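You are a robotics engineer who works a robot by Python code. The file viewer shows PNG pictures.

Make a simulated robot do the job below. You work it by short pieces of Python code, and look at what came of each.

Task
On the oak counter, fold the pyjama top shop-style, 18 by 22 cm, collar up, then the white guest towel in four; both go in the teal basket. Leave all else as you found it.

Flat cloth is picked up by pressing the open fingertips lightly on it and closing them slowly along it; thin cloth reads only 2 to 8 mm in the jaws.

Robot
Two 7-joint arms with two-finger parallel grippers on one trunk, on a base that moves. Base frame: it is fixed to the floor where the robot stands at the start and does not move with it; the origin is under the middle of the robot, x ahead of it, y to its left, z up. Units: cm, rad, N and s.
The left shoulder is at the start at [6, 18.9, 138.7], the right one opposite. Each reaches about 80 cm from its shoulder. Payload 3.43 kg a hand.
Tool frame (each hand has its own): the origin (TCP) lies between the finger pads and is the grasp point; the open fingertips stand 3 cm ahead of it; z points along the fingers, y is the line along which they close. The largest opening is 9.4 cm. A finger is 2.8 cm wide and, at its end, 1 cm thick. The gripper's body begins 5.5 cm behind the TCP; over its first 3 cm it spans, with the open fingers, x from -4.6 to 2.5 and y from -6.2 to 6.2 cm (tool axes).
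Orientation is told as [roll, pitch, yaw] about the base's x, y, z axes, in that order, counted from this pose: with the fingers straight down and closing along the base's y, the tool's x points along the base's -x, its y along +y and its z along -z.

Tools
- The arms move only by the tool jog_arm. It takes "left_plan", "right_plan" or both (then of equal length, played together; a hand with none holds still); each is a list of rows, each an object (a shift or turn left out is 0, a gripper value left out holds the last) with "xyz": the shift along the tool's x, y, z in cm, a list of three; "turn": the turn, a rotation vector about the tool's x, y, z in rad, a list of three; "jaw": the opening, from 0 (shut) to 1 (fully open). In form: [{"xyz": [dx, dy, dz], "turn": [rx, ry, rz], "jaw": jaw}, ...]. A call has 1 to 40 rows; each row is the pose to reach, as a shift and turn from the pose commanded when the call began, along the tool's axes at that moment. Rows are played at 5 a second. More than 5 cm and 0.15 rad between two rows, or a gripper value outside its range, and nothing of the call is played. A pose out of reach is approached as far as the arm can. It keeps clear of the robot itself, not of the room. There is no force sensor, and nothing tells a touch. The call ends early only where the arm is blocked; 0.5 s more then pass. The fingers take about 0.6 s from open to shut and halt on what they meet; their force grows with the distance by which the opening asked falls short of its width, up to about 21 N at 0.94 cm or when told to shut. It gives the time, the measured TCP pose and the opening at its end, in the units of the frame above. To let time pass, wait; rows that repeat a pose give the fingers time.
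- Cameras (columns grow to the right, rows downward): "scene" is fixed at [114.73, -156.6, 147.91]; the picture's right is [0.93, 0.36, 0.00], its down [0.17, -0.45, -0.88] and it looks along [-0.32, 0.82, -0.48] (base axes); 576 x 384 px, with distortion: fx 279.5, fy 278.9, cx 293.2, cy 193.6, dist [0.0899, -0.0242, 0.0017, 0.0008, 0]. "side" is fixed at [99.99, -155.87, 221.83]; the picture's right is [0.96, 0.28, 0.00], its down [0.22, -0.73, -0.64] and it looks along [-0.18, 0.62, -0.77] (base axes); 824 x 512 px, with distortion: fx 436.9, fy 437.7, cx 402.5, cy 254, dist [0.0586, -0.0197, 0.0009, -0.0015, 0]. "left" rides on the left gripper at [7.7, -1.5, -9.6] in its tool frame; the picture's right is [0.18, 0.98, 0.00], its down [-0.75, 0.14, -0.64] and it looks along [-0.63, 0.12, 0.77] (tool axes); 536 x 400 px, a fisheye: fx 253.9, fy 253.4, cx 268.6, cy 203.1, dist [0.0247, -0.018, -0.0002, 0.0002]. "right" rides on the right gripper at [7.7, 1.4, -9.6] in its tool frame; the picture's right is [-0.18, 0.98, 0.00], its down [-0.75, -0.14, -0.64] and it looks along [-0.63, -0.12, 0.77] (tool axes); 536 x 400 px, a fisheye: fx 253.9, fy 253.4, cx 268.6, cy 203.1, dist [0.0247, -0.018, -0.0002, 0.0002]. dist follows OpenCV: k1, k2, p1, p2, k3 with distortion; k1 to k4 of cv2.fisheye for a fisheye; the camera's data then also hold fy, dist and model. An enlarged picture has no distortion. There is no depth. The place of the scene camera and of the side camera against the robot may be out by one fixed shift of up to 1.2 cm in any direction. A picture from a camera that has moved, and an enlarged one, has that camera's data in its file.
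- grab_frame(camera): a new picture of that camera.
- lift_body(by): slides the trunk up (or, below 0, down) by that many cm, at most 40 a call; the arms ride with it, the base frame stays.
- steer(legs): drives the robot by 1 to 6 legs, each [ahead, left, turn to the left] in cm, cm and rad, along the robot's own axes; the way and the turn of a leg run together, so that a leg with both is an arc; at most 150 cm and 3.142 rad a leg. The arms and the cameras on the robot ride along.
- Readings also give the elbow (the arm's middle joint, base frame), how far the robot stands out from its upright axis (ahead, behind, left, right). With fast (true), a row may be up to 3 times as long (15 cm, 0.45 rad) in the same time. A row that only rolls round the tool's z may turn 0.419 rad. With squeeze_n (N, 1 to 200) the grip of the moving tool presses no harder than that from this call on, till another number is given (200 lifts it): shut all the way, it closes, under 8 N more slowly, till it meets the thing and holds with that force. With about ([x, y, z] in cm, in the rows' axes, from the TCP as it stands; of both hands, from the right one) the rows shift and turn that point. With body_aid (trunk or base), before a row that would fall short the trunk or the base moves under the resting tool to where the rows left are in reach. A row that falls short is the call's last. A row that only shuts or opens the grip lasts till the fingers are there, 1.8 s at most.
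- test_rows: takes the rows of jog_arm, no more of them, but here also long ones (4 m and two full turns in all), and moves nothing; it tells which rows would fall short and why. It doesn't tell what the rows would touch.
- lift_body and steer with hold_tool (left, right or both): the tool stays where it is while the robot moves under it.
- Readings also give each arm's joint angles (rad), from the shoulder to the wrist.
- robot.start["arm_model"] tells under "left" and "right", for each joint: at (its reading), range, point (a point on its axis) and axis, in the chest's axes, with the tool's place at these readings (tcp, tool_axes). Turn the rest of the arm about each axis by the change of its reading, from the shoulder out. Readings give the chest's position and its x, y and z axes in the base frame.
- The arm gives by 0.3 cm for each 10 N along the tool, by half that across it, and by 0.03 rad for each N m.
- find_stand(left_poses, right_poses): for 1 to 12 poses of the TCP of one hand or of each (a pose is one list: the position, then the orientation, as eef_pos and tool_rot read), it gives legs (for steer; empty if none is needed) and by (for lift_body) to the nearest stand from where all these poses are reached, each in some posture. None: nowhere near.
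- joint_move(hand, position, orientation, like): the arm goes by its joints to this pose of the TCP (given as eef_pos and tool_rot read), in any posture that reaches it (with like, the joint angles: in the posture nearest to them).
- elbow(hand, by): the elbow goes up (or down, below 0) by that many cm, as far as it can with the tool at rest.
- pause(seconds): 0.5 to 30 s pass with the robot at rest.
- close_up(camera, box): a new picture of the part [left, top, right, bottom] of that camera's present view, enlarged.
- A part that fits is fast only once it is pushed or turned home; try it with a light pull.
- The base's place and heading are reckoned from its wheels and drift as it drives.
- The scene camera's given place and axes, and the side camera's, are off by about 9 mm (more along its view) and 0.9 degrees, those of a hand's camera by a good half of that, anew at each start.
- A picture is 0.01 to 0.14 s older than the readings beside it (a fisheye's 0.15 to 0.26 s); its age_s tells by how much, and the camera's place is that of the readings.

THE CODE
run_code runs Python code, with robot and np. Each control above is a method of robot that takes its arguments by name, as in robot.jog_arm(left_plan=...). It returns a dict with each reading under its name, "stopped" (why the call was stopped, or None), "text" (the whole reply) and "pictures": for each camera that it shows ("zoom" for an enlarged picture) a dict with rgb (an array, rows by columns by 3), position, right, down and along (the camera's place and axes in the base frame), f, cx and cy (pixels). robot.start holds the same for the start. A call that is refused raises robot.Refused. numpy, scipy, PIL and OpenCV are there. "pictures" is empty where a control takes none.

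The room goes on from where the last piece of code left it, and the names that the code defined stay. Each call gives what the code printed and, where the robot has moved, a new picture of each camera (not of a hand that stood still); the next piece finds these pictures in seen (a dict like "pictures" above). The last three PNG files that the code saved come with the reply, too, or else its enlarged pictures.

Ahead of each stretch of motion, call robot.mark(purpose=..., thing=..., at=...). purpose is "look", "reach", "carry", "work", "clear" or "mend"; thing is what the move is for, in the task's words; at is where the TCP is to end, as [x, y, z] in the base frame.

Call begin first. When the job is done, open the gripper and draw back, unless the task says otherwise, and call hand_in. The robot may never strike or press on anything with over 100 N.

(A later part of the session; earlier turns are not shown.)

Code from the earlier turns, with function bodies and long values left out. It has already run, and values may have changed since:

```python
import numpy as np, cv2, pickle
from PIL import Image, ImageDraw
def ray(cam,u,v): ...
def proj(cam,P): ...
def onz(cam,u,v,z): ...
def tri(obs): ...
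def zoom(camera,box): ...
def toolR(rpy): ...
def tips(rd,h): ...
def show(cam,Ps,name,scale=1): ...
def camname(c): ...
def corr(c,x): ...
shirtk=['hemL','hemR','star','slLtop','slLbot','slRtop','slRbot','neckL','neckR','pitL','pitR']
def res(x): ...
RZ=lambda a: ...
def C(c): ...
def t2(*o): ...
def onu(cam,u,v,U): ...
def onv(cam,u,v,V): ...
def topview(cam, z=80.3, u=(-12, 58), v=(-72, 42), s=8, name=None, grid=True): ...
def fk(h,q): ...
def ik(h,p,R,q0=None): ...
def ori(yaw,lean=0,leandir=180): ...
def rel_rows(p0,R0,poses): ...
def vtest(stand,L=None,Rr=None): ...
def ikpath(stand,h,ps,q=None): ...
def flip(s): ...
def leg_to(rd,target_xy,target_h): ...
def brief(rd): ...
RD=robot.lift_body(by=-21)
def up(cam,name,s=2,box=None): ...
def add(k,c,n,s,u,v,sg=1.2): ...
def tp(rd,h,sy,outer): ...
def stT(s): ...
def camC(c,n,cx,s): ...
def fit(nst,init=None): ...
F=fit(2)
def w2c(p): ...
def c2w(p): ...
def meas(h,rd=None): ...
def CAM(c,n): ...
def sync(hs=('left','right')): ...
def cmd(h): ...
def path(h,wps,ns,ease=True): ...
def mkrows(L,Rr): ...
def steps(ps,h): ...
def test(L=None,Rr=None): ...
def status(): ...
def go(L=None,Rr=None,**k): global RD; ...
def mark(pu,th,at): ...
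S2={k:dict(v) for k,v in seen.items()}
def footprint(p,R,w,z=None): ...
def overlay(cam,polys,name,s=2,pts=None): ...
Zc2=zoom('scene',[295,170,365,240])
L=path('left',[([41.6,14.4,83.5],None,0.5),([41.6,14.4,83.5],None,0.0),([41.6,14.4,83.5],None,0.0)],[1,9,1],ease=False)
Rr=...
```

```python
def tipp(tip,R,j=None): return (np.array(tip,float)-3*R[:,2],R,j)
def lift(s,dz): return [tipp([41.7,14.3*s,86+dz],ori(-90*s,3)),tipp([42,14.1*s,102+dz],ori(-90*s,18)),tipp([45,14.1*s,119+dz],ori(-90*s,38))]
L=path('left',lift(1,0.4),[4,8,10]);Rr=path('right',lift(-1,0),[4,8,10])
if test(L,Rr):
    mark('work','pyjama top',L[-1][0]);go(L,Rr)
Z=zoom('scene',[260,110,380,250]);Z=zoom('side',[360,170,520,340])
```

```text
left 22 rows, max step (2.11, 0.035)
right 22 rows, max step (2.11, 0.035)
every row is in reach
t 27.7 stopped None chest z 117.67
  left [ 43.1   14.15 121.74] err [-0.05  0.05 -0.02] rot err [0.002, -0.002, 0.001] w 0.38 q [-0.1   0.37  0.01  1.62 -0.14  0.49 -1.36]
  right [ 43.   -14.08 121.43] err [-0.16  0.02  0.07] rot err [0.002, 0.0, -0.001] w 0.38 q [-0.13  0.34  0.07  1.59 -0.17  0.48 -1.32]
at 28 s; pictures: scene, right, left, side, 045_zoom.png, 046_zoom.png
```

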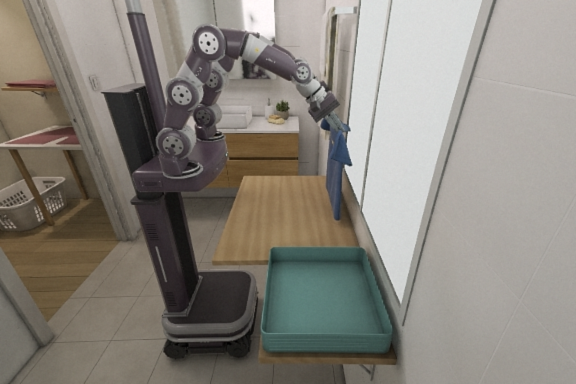

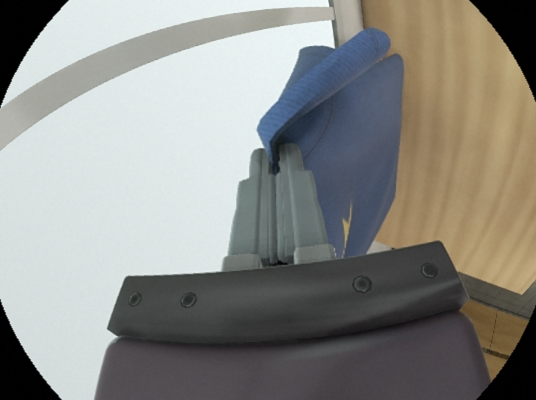

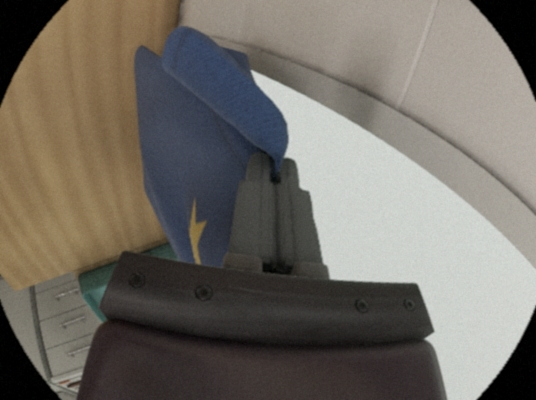

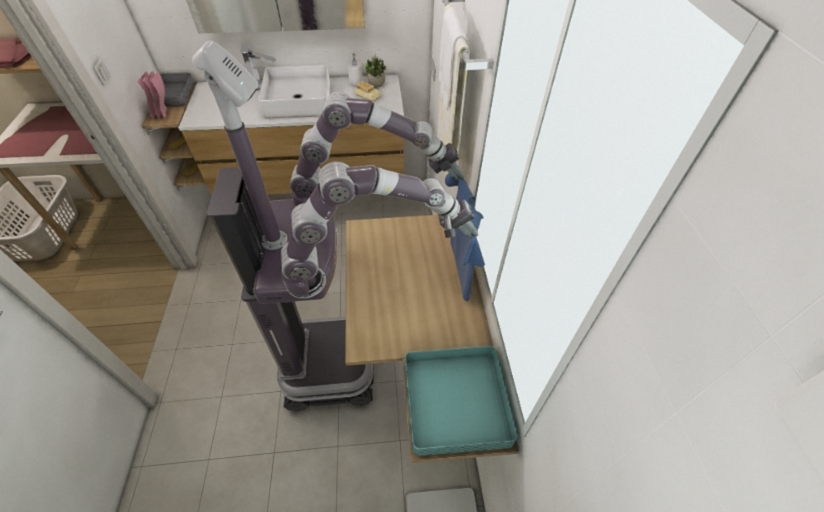

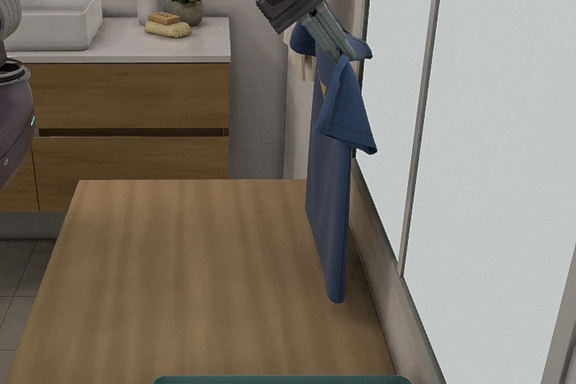

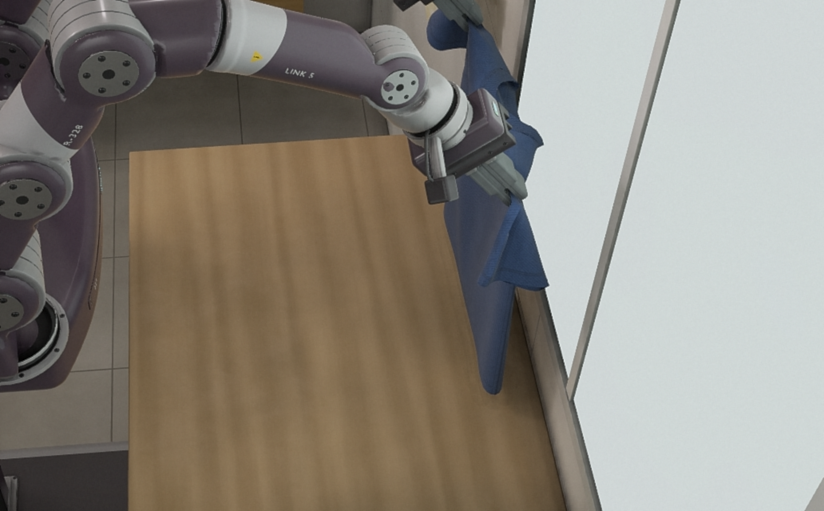

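```python
Zc3=zoom('scene',[290,110,380,230]);Zs3=zoom('side',[420,165,510,310])
Image.fromarray(Zc3['rgb']).resize((1152,768),Image.BICUBIC).save('a.png');Image.fromarray(Zs3['rgb']).save('b.png')
```

```text
at 29 s; pictures: a.png, b.png
```

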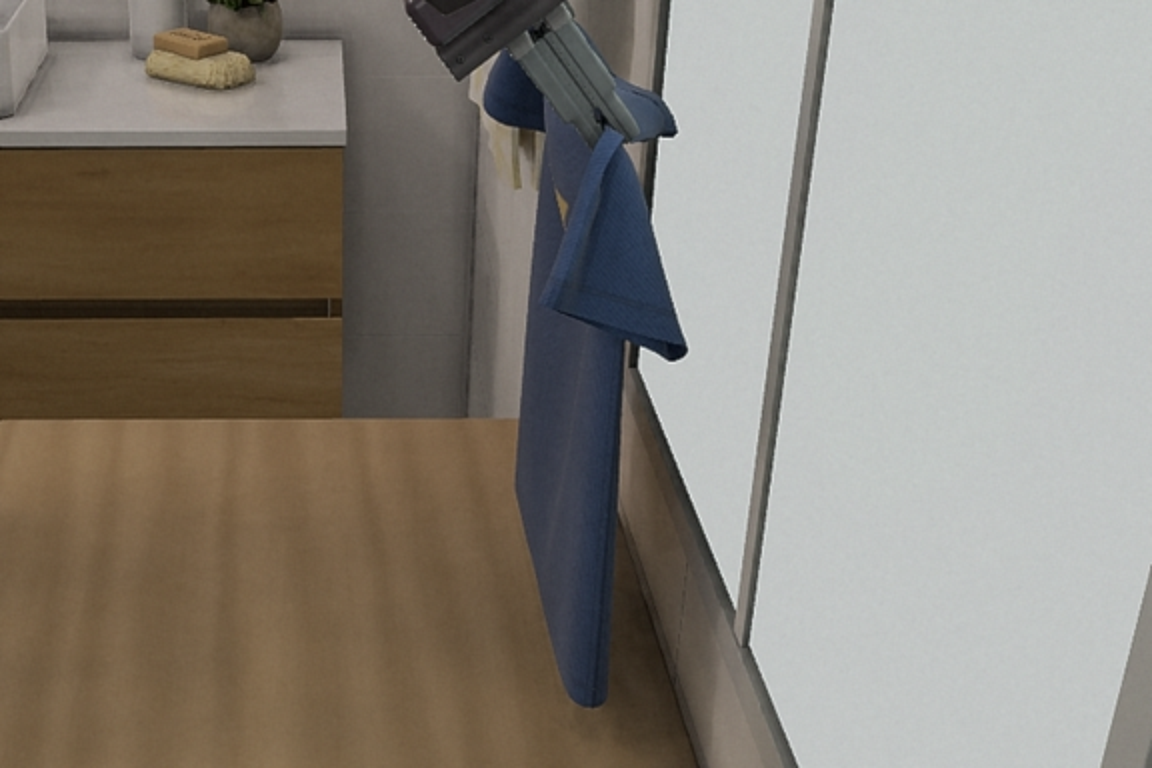

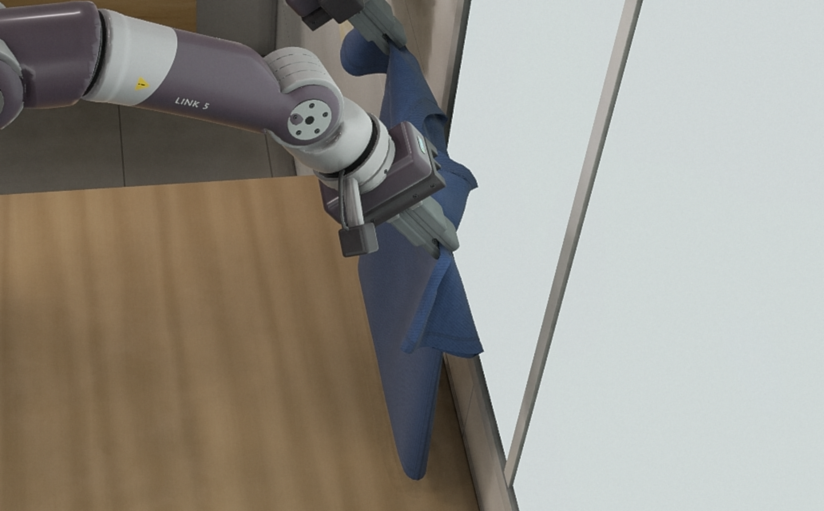

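```python
cc,cs=CAM(Zc3,'scene'),CAM(Zs3,'side')
for nm,a,b in [('hemR',(592,706),(416,478)),('hemL',(517,490),(360,272)),('tipR',(545,303),(405,349)),('lowR',(682,355),(480,353)),('neckR',(677,133),(477,186)),('tipL',(484,95),(342,55))]:
    print(nm,*tri([(cc,a[0]/2,a[1]/2),(cs,*b)]))
cl,cr=CAM(seen['left'],'left'),CAM(seen['right'],'right')
print('tipL',tri([(cl,180,28),(cs,345,42),(cc,245,42)]))
print('tipR',tri([(cr,385,35),(cs,405,349),(cc,272,151)]))
```

```text
hemR [ 45.87 -15.02  82.88] [0.08, 0.08]
hemL [44.23 14.74 83.13] [0.04, 0.04]
tipR [ 40.7  -20.45 112.21] [0.07, 0.07]
lowR [ 48.59 -18.53 108.39] [0.02, 0.02]
neckR [ 49.9   -5.13 116.97] [0.04, 0.04]
tipL [ 40.83  19.79 112.75] [0.03, 0.03]
tipL (array([ 41.38,  21.39, 113.15]), [0.01, 0.02, 0.02])
tipR (array([ 40.65, -20.48, 112.27]), [0.03, 0.1, 0.07])
at 29 s; pictures: none, as the robot has not moved
```

```python
def lay1(s,dz): return [tipp([44,14.1*s,115.8+dz],ori(-90*s,38)),tipp([39.5,14.1*s,113.5+dz],ori(-92*s,38)),tipp([32,14.1*s,107.5+dz],ori(-97*s,36)),tipp([24,14.1*s,99+dz],ori(-103*s,34))]
L=path('left',lay1(1,0.4),[3,3,6,7]);Rr=path('right',lay1(-1,0),[3,3,6,7])
if test(L,Rr):
    mark('work','pyjama top',L[-1][0]);go(L,Rr)
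    RD=robot.steer(legs=[[-17,0,0]],hold_tool='both');status();print(RD['robot x, y, heading'])
Z=zoom('scene',[230,130,370,250]);Z=zoom('side',[340,190,510,340])
```

```text
left 19 rows, max step (2.03, 0.016)
right 19 rows, max step (2.03, 0.016)
every row is in reach
t 33.3 stopped None chest z 117.49
  left [ 22.27  14.14 101.83] err [-0.05  0.04 -0.06] rot err [-0.001, -0.003, -0.002] w 0.38 q [-0.2  -0.33  1.03  2.04 -2.61  0.22  0.99]
  right [ 22.18 -14.03 101.52] err [-0.14  0.07  0.03] rot err [0.002, -0.001, 0.002] w 0.38 q [-0.24 -0.3   1.02  2.04 -2.55  0.24  0.97]
t 37.5 stopped None chest z 117.47
  left [ 22.27  14.1  101.82] err [-0.05  0.   -0.07] rot err [-0.003, -0.003, 0.004] w 0.38 q [-0.11  0.49  0.3   1.81 -2.24  0.08  0.54]
  right [ 22.24 -14.17 101.51] err [-0.08 -0.07  0.02] rot err [-0.002, -0.004, 0.003] w 0.38 q [-0.14  0.48  0.33  1.78 -2.17  0.09  0.48]
[17.44, -74.67, 0.365]
at 38 s; pictures: scene, right, left, side, 053_zoom.png, 054_zoom.png
```

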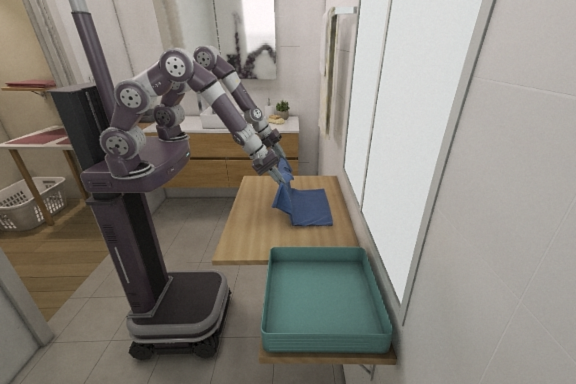

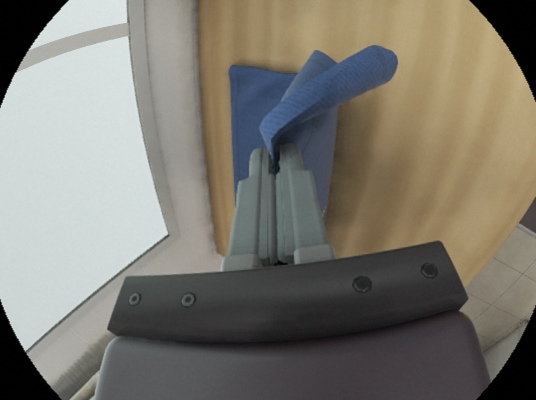

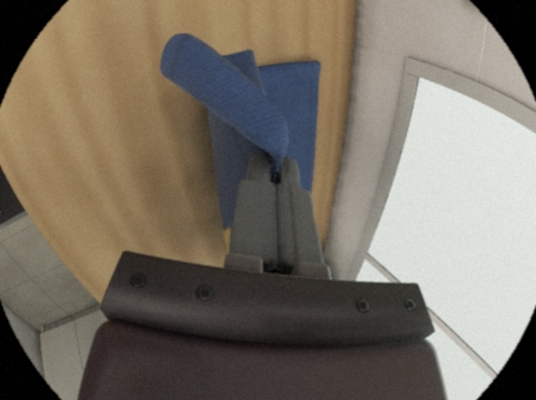

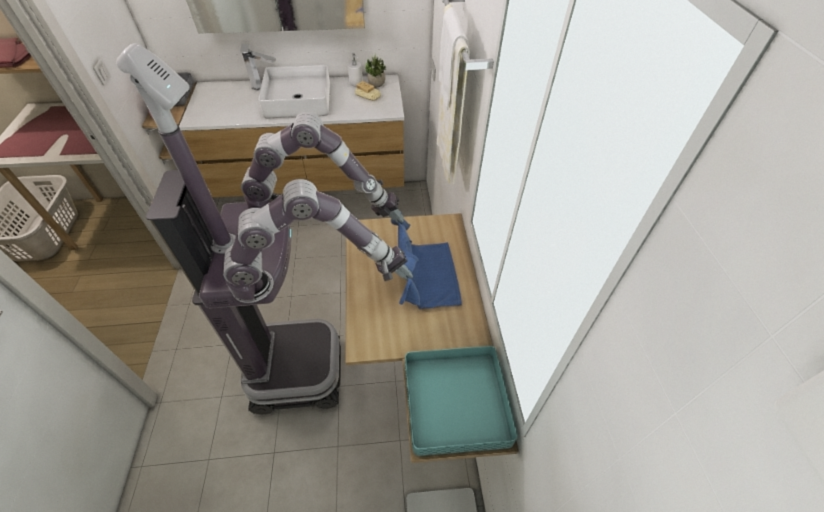

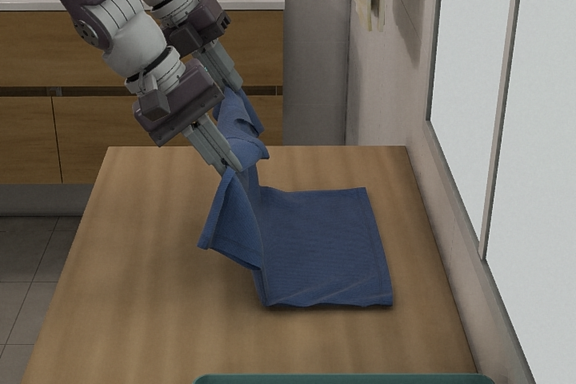

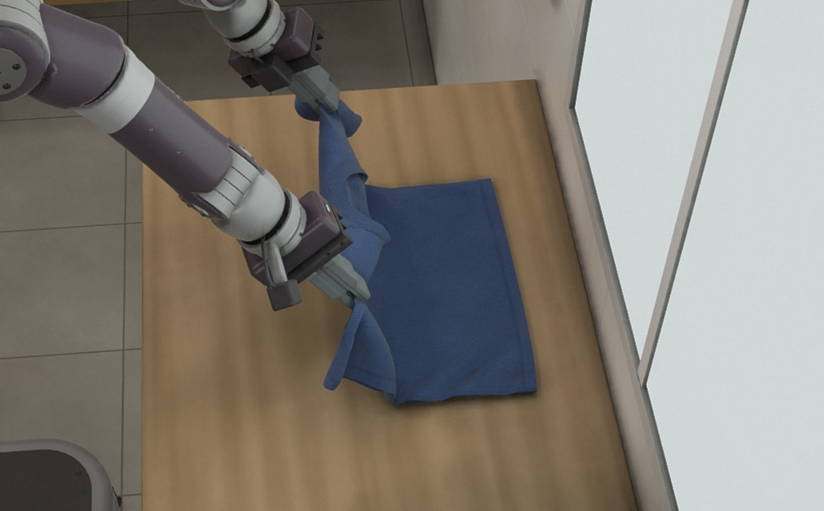

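```python
def lay2(s,dz): return [tipp([17.5,14.2*s,91.5+dz],ori(-107*s,30)),tipp([13.5,14.3*s,87.3+dz],ori(-110*s,27)),tipp([9.5,14.3*s,84.3+dz],ori(-110*s,25))]
L=path('left',lay2(1,0.3),[6,4,4]);Rr=path('right',lay2(-1,0),[6,4,4])
if test(L,Rr):
    mark('work','pyjama top',L[-1][0]);go(L,Rr)
Z=zoom('scene',[210,160,350,260]);Z=zoom('side',[330,205,490,340])
```

```text
left 14 rows, max step (1.93, 0.019)
right 14 rows, max step (1.92, 0.019)
every row is in reach
t 41.1 stopped None chest z 117.37
  left [ 8.12 14.17 87.17] err [-0.11 -0.13 -0.15] rot err [0.002, -0.003, 0.005] w 0.38 q [-0.16 -0.04  1.56  1.3  -2.62  0.14  0.85]
  right [  8.19 -14.45  86.97] err [-0.04 -0.15 -0.05] rot err [0.002, -0.01, 0.001] w 0.38 q [-0.18 -0.01  1.54  1.31 -2.65  0.16  0.9 ]
at 41 s; pictures: scene, right, left, side, 058_zoom.png, 059_zoom.png
```

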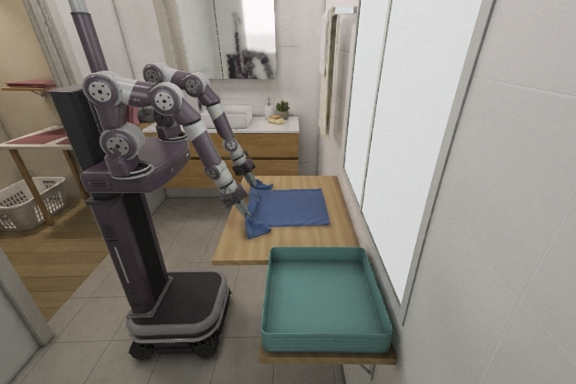

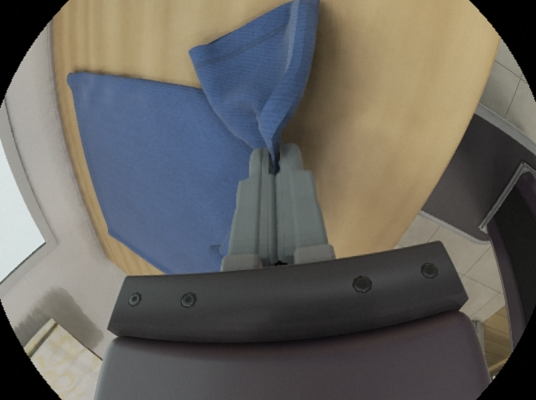

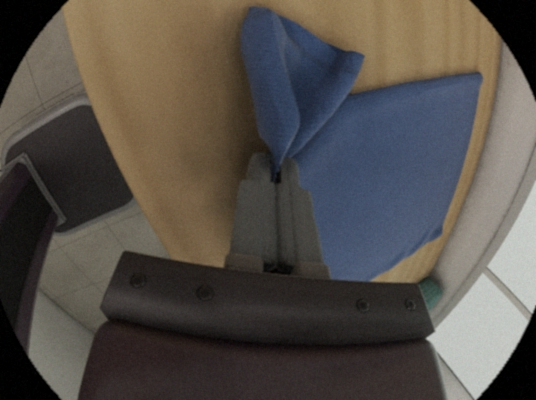

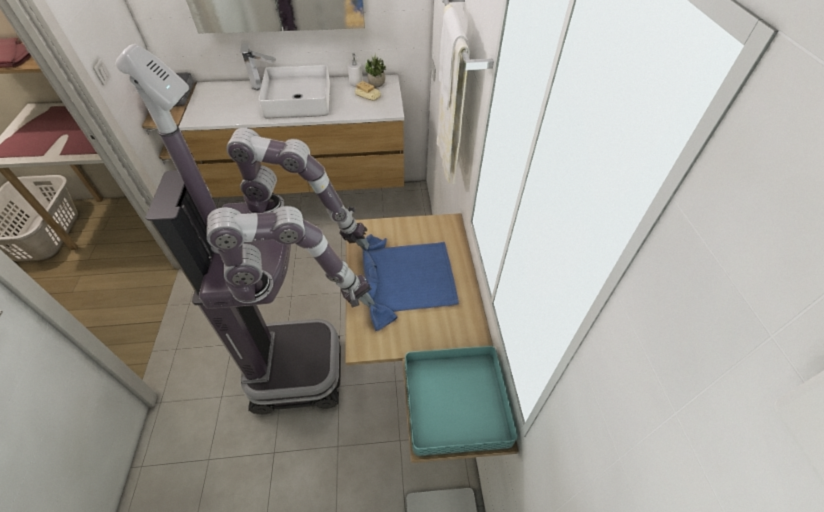

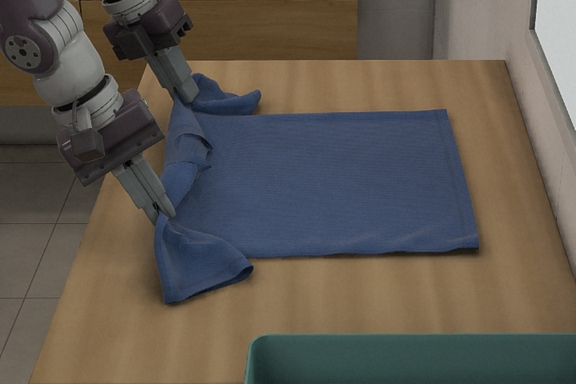

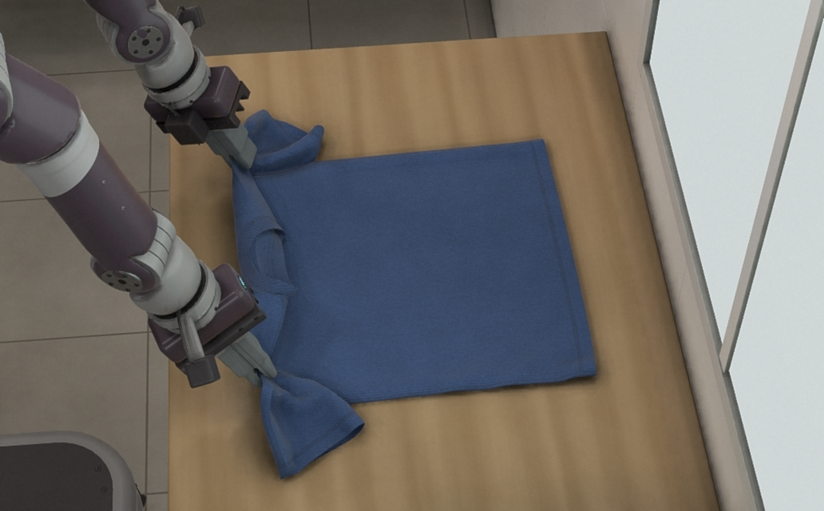

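```python
def lay3(s,dz): return [tipp([6.8,14.4*s,82.3+dz],ori(-110*s,20)),tipp([5.2,14.4*s,81.5+dz],ori(-110*s,12)),tipp([4.6,14.3*s,81.4+dz],ori(-110*s,8),0.55)]
L=path('left',lay3(1,0.3),[3,3,4]);Rr=path('right',lay3(-1,0),[3,3,4])
if test(L,Rr):
    mark('work','pyjama top',L[-1][0]);go(L,Rr)
Z=zoom('scene',[200,170,300,250]);Z=zoom('side',[320,215,440,335])
```

```text
left 10 rows, max step (1.24, 0.047)
right 10 rows, max step (1.24, 0.047)
every row is in reach
t 44.0 stopped None chest z 117.38
  left [ 4.15 14.21 84.53] err [-0.04 -0.09 -0.14] rot err [-0.001, -0.007, 0.004] w 5.21 q [-0.14  0.38  1.03  1.62 -2.49  0.03  0.72]
  right [  4.18 -14.47  84.33] err [-0.   -0.17 -0.04] rot err [-0.002, -0.008, 0.007] w 5.18 q [-0.17  0.39  1.02  1.61 -2.45  0.04  0.7 ]
at 44 s; pictures: scene, right, left, side, 063_zoom.png, 064_zoom.png
```

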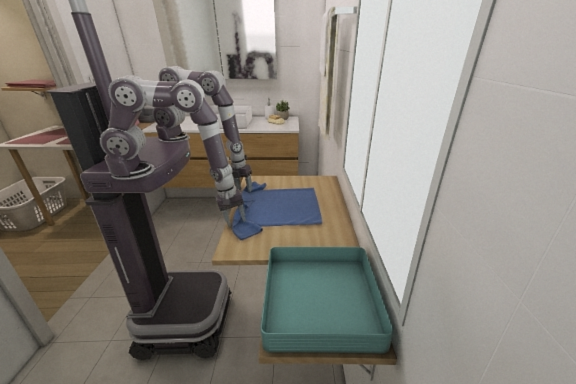

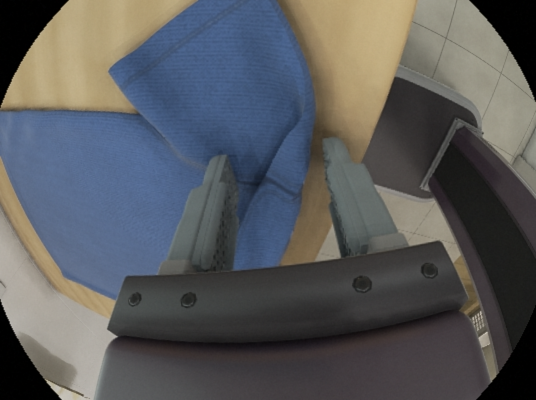

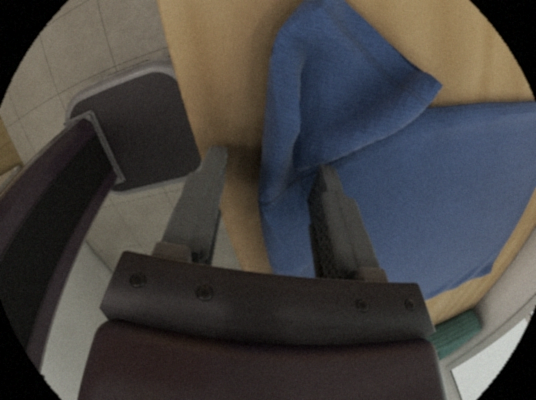

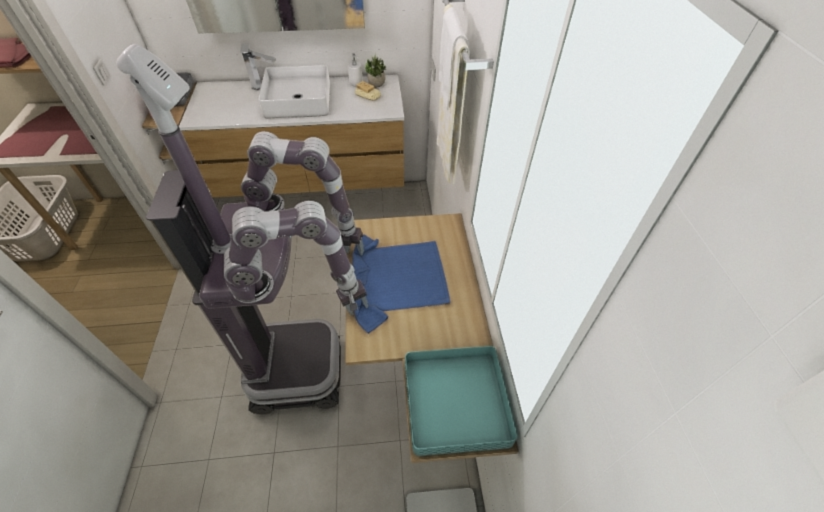

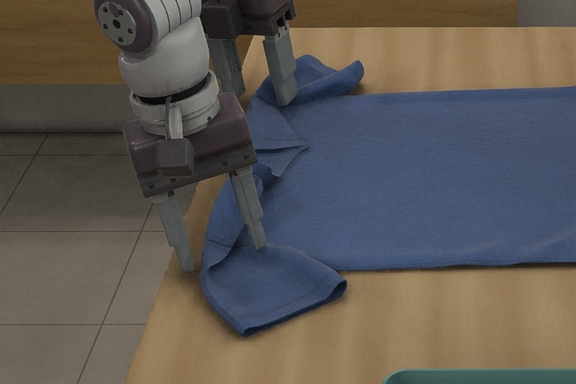

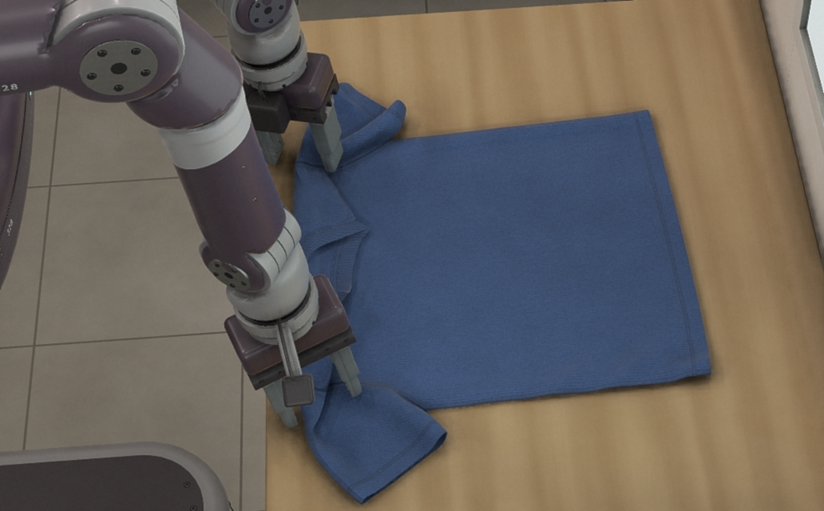

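```python
Zs4=zoom('side',[335,215,475,345]);cs=CAM(Zs4,'side')
topview(cs,z=80.8,u=(-6,50),v=(-32,32),s=15,name='a.png');
Zr4=zoom('right',[80,0,380,290]);Zl4=zoom('left',[200,0,480,290])
Image.fromarray(Zr4['rgb']).resize((900,900),Image.BICUBIC).save('b.png');Image.fromarray(Zl4['rgb']).resize((900,900),Image.BICUBIC).save('c.png')
```

```text
at 44 s; pictures: a.png, b.png, c.png
```

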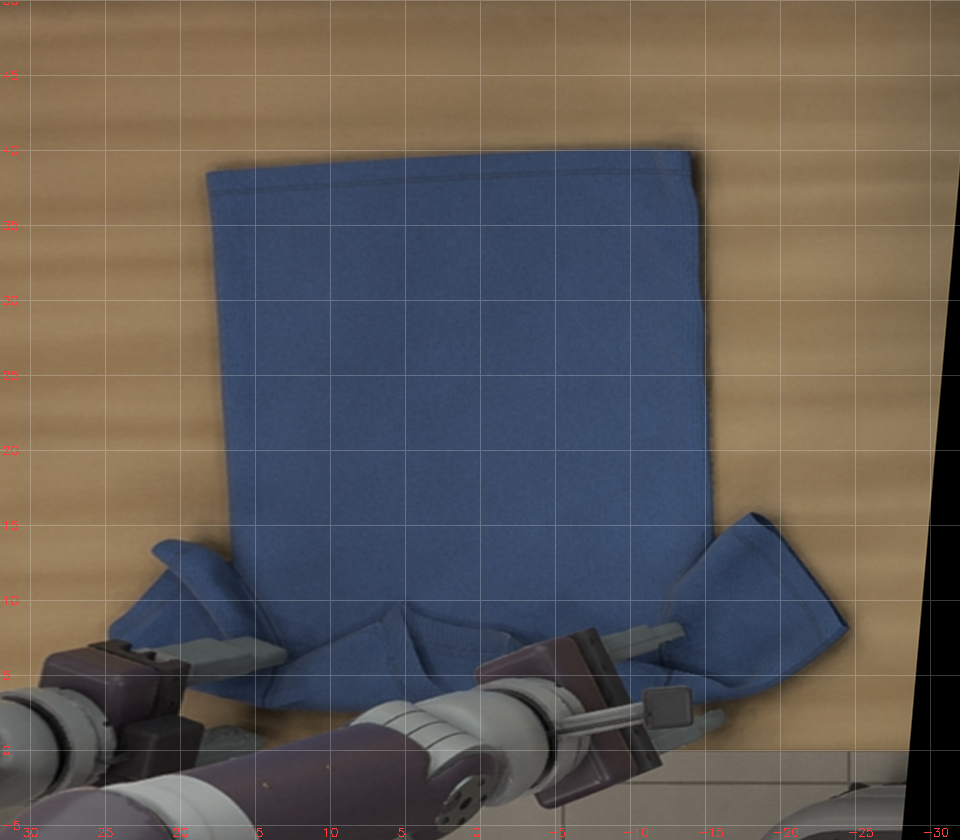

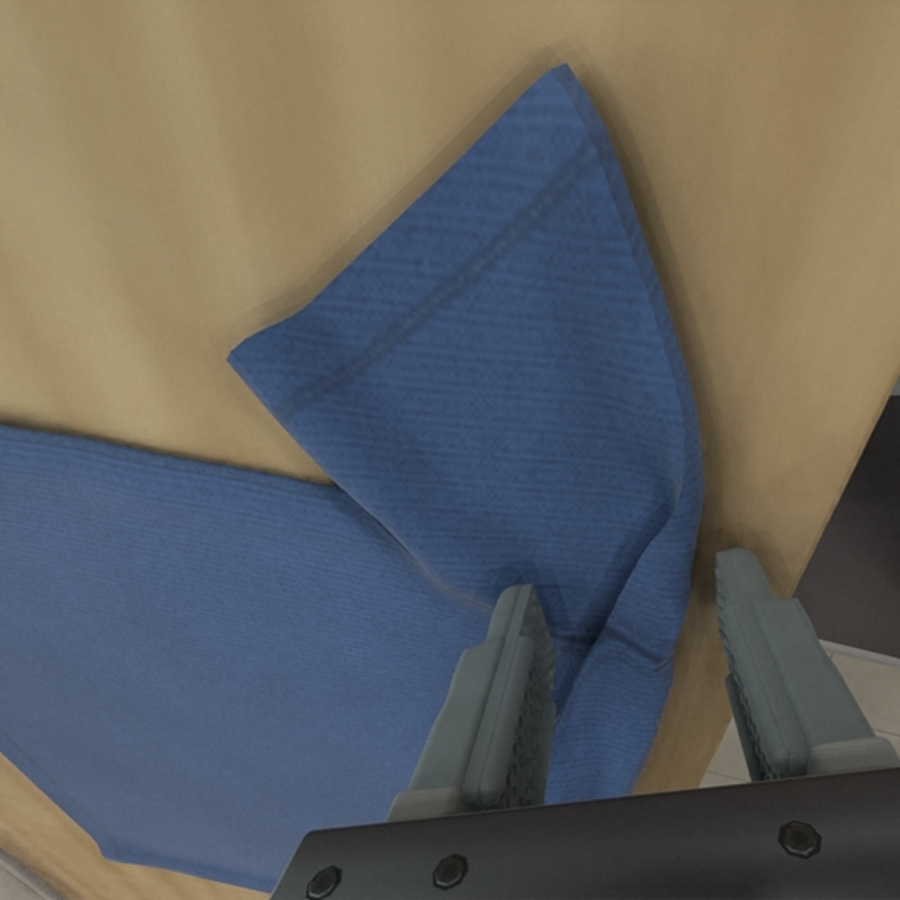

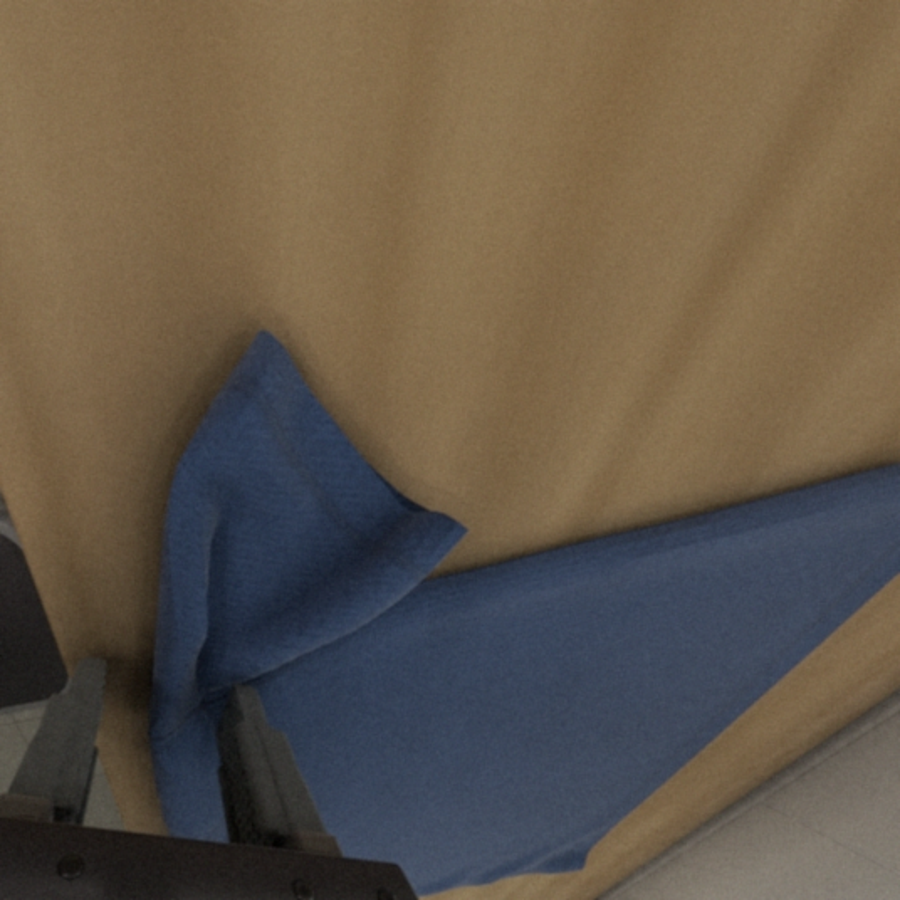

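```python
L=path('left',[tipp([5.5,13.8,84.3],ori(-106,8),0.55),tipp([10,9.5,84.5],ori(-95,6),0.1),tipp([12,7.3,82.6],ori(-90,4),0.0)],[2,4,3])
Rr=path('right',[tipp([5.5,-13.6,84],ori(106,8),0.55),tipp([10,-8.5,84.2],ori(95,6),0.1),tipp([12,-5.7,82.3],ori(90,4),0.0)],[2,4,3])
if test(L,Rr):
    mark('mend','pyjama top collar',L[-1][0]);go(L,Rr)
    Z=zoom('scene',[210,175,300,245]);Zr5=zoom('right',[200,90,440,300]);Zl5=zoom('left',[100,90,340,300])
```

```text
left 9 rows, max step (1.87, 0.049)
right 9 rows, max step (2.03, 0.049)
every row is in reach
t 49.3 stopped None chest z 117.79
  left [11.71  7.27 85.5 ] err [-0.08 -0.03 -0.09] rot err [-0.004, -0.005, -0.001] w 0.0 q [-0.29  1.03 -0.02  1.88 -0.11  0.18 -1.18]
  right [11.69 -5.85 85.27] err [-0.1  -0.15 -0.02] rot err [0.002, -0.005, 0.006] w 0.0 q [-0.35  0.81  0.44  1.56 -0.09  0.26 -1.14]
at 49 s; pictures: scene, right, left, side, 071_zoom.png, 072_zoom.png, 073_zoom.png
```

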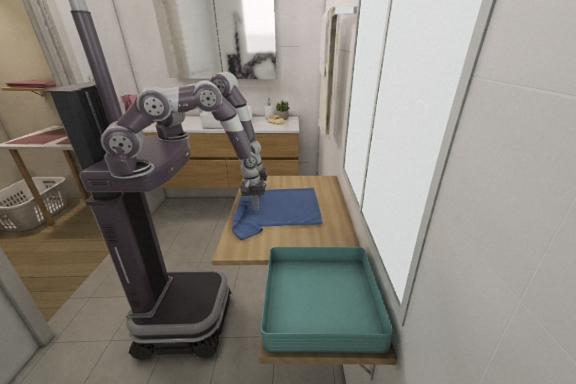

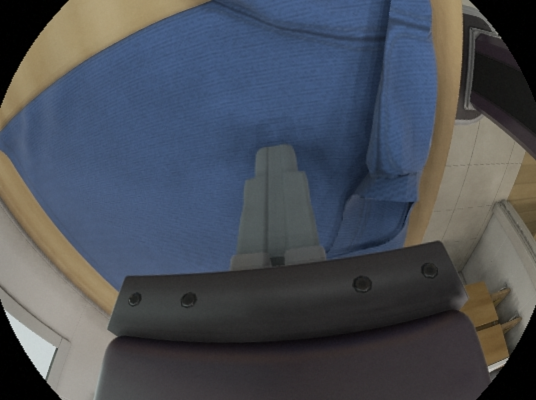

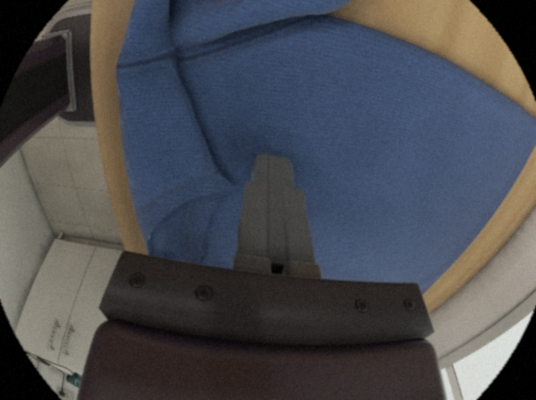

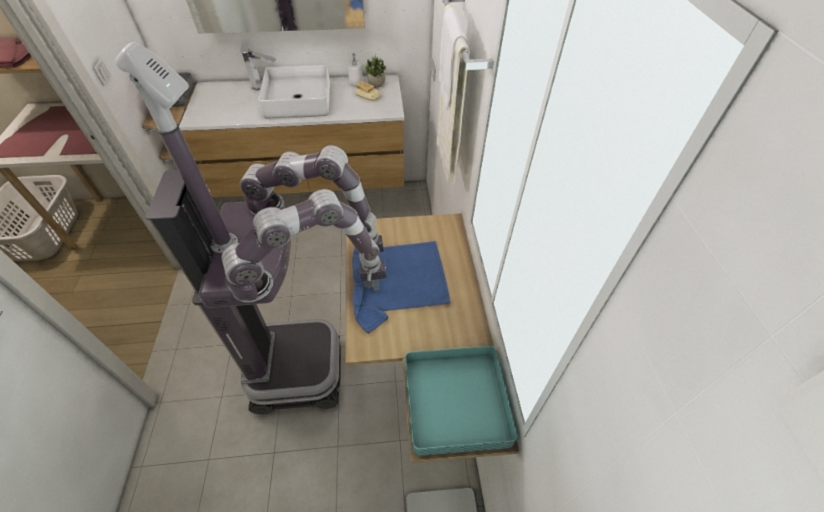

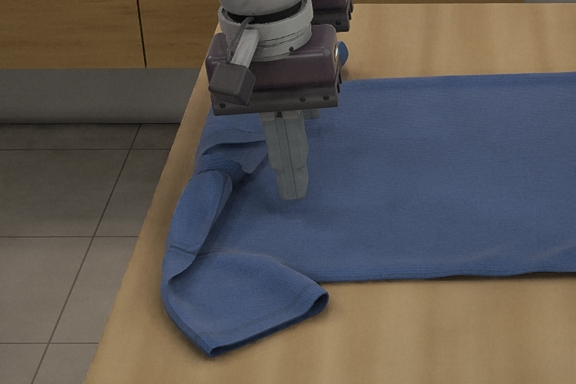

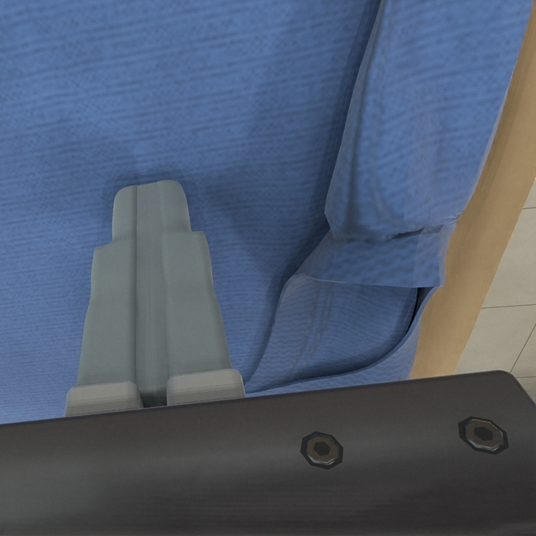

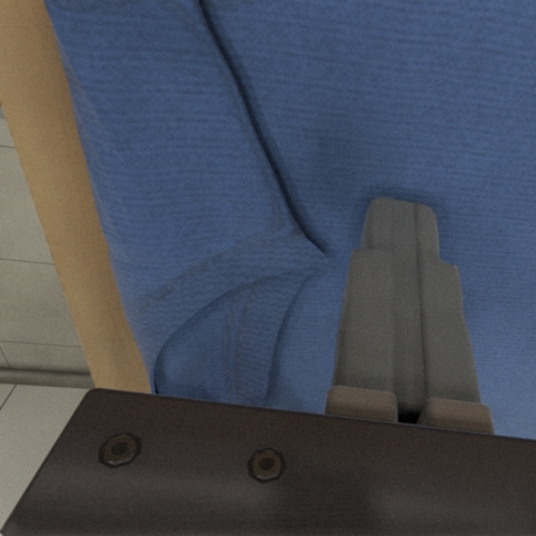

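```python
L=path('left',[tipp([11.6,6.8,80.6],ori(-90,4),0.0)],[3])
Rr=path('right',[tipp([10,-5.7,80.3],ori(90,4),0.0)],[3])
go(L,Rr)
Z=zoom('scene',[225,185,285,235])
```

```text
t 50.3 stopped None chest z 117.81
  left [11.36  6.75 83.64] err [-0.03 -0.05  0.05] rot err [-0.003, -0.007, 0.001] w 0.0 q [-0.3   1.08 -0.    1.85 -0.15  0.14 -1.12]
  right [ 9.81 -5.8  83.38] err [ 0.02 -0.1   0.09] rot err [0.002, -0.008, 0.008] w 0.0 q [-0.36  0.82  0.49  1.58 -0.15  0.18 -1.07]
at 50 s; pictures: scene, right, left, side, 076_zoom.png
```

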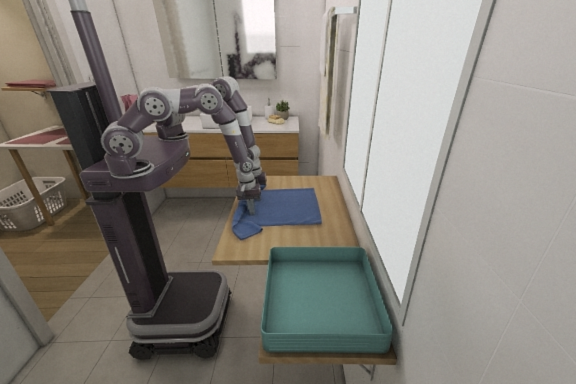

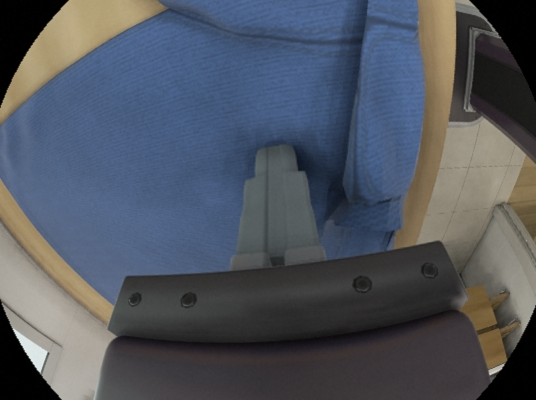

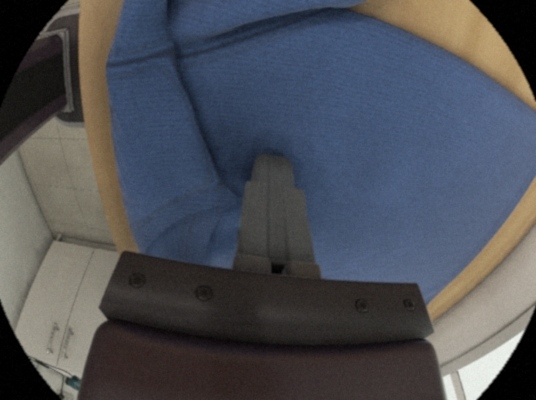

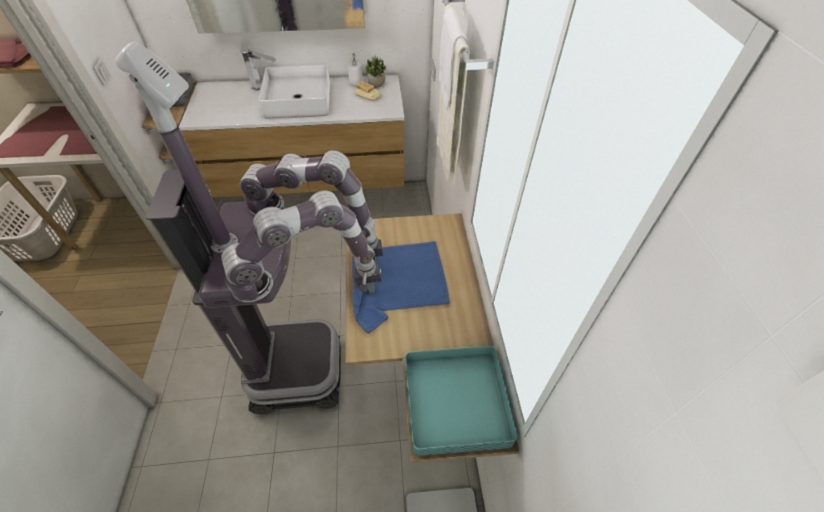

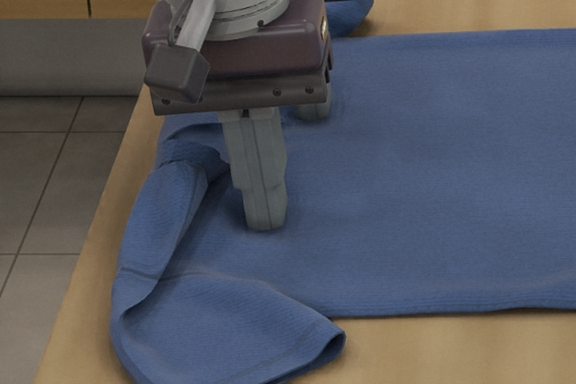

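```python
L=path('left',[tipp([11.3,6.8,80.93],ori(-90,4),0.0),tipp([3.5,6.8,80.93],ori(-90,4),0.0)],[1,8],ease=False)
Rr=path('right',[tipp([9.7,-5.7,80.62],ori(90,4),0.0),tipp([2.5,-5.7,80.62],ori(90,4),0.0)],[1,8],ease=False)
if test(L,Rr):
    mark('mend','pyjama top collar',L[-1][0]);go(L,Rr)
Z=zoom('scene',[205,185,275,240]);Z=zoom('side',[320,215,470,345])
```

```text
left 9 rows, max step (0.98, 0.0)
right 9 rows, max step (0.9, 0.0)
every row is in reach
t 52.9 stopped None chest z 117.79
  left [ 3.24  6.63 83.79] err [-0.05 -0.17 -0.13] rot err [-0.002, -0.0, 0.001] w 0.0 q [-0.38  0.58  0.79  1.66 -0.54  0.05 -0.65]
  right [ 2.25 -5.87 83.56] err [-0.04 -0.17 -0.05] rot err [0.002, -0.005, 0.006] w 0.0 q [-0.45  0.51  0.92  1.57 -0.45  0.07 -0.68]
at 53 s; pictures: scene, right, left, side, 080_zoom.png, 081_zoom.png
```

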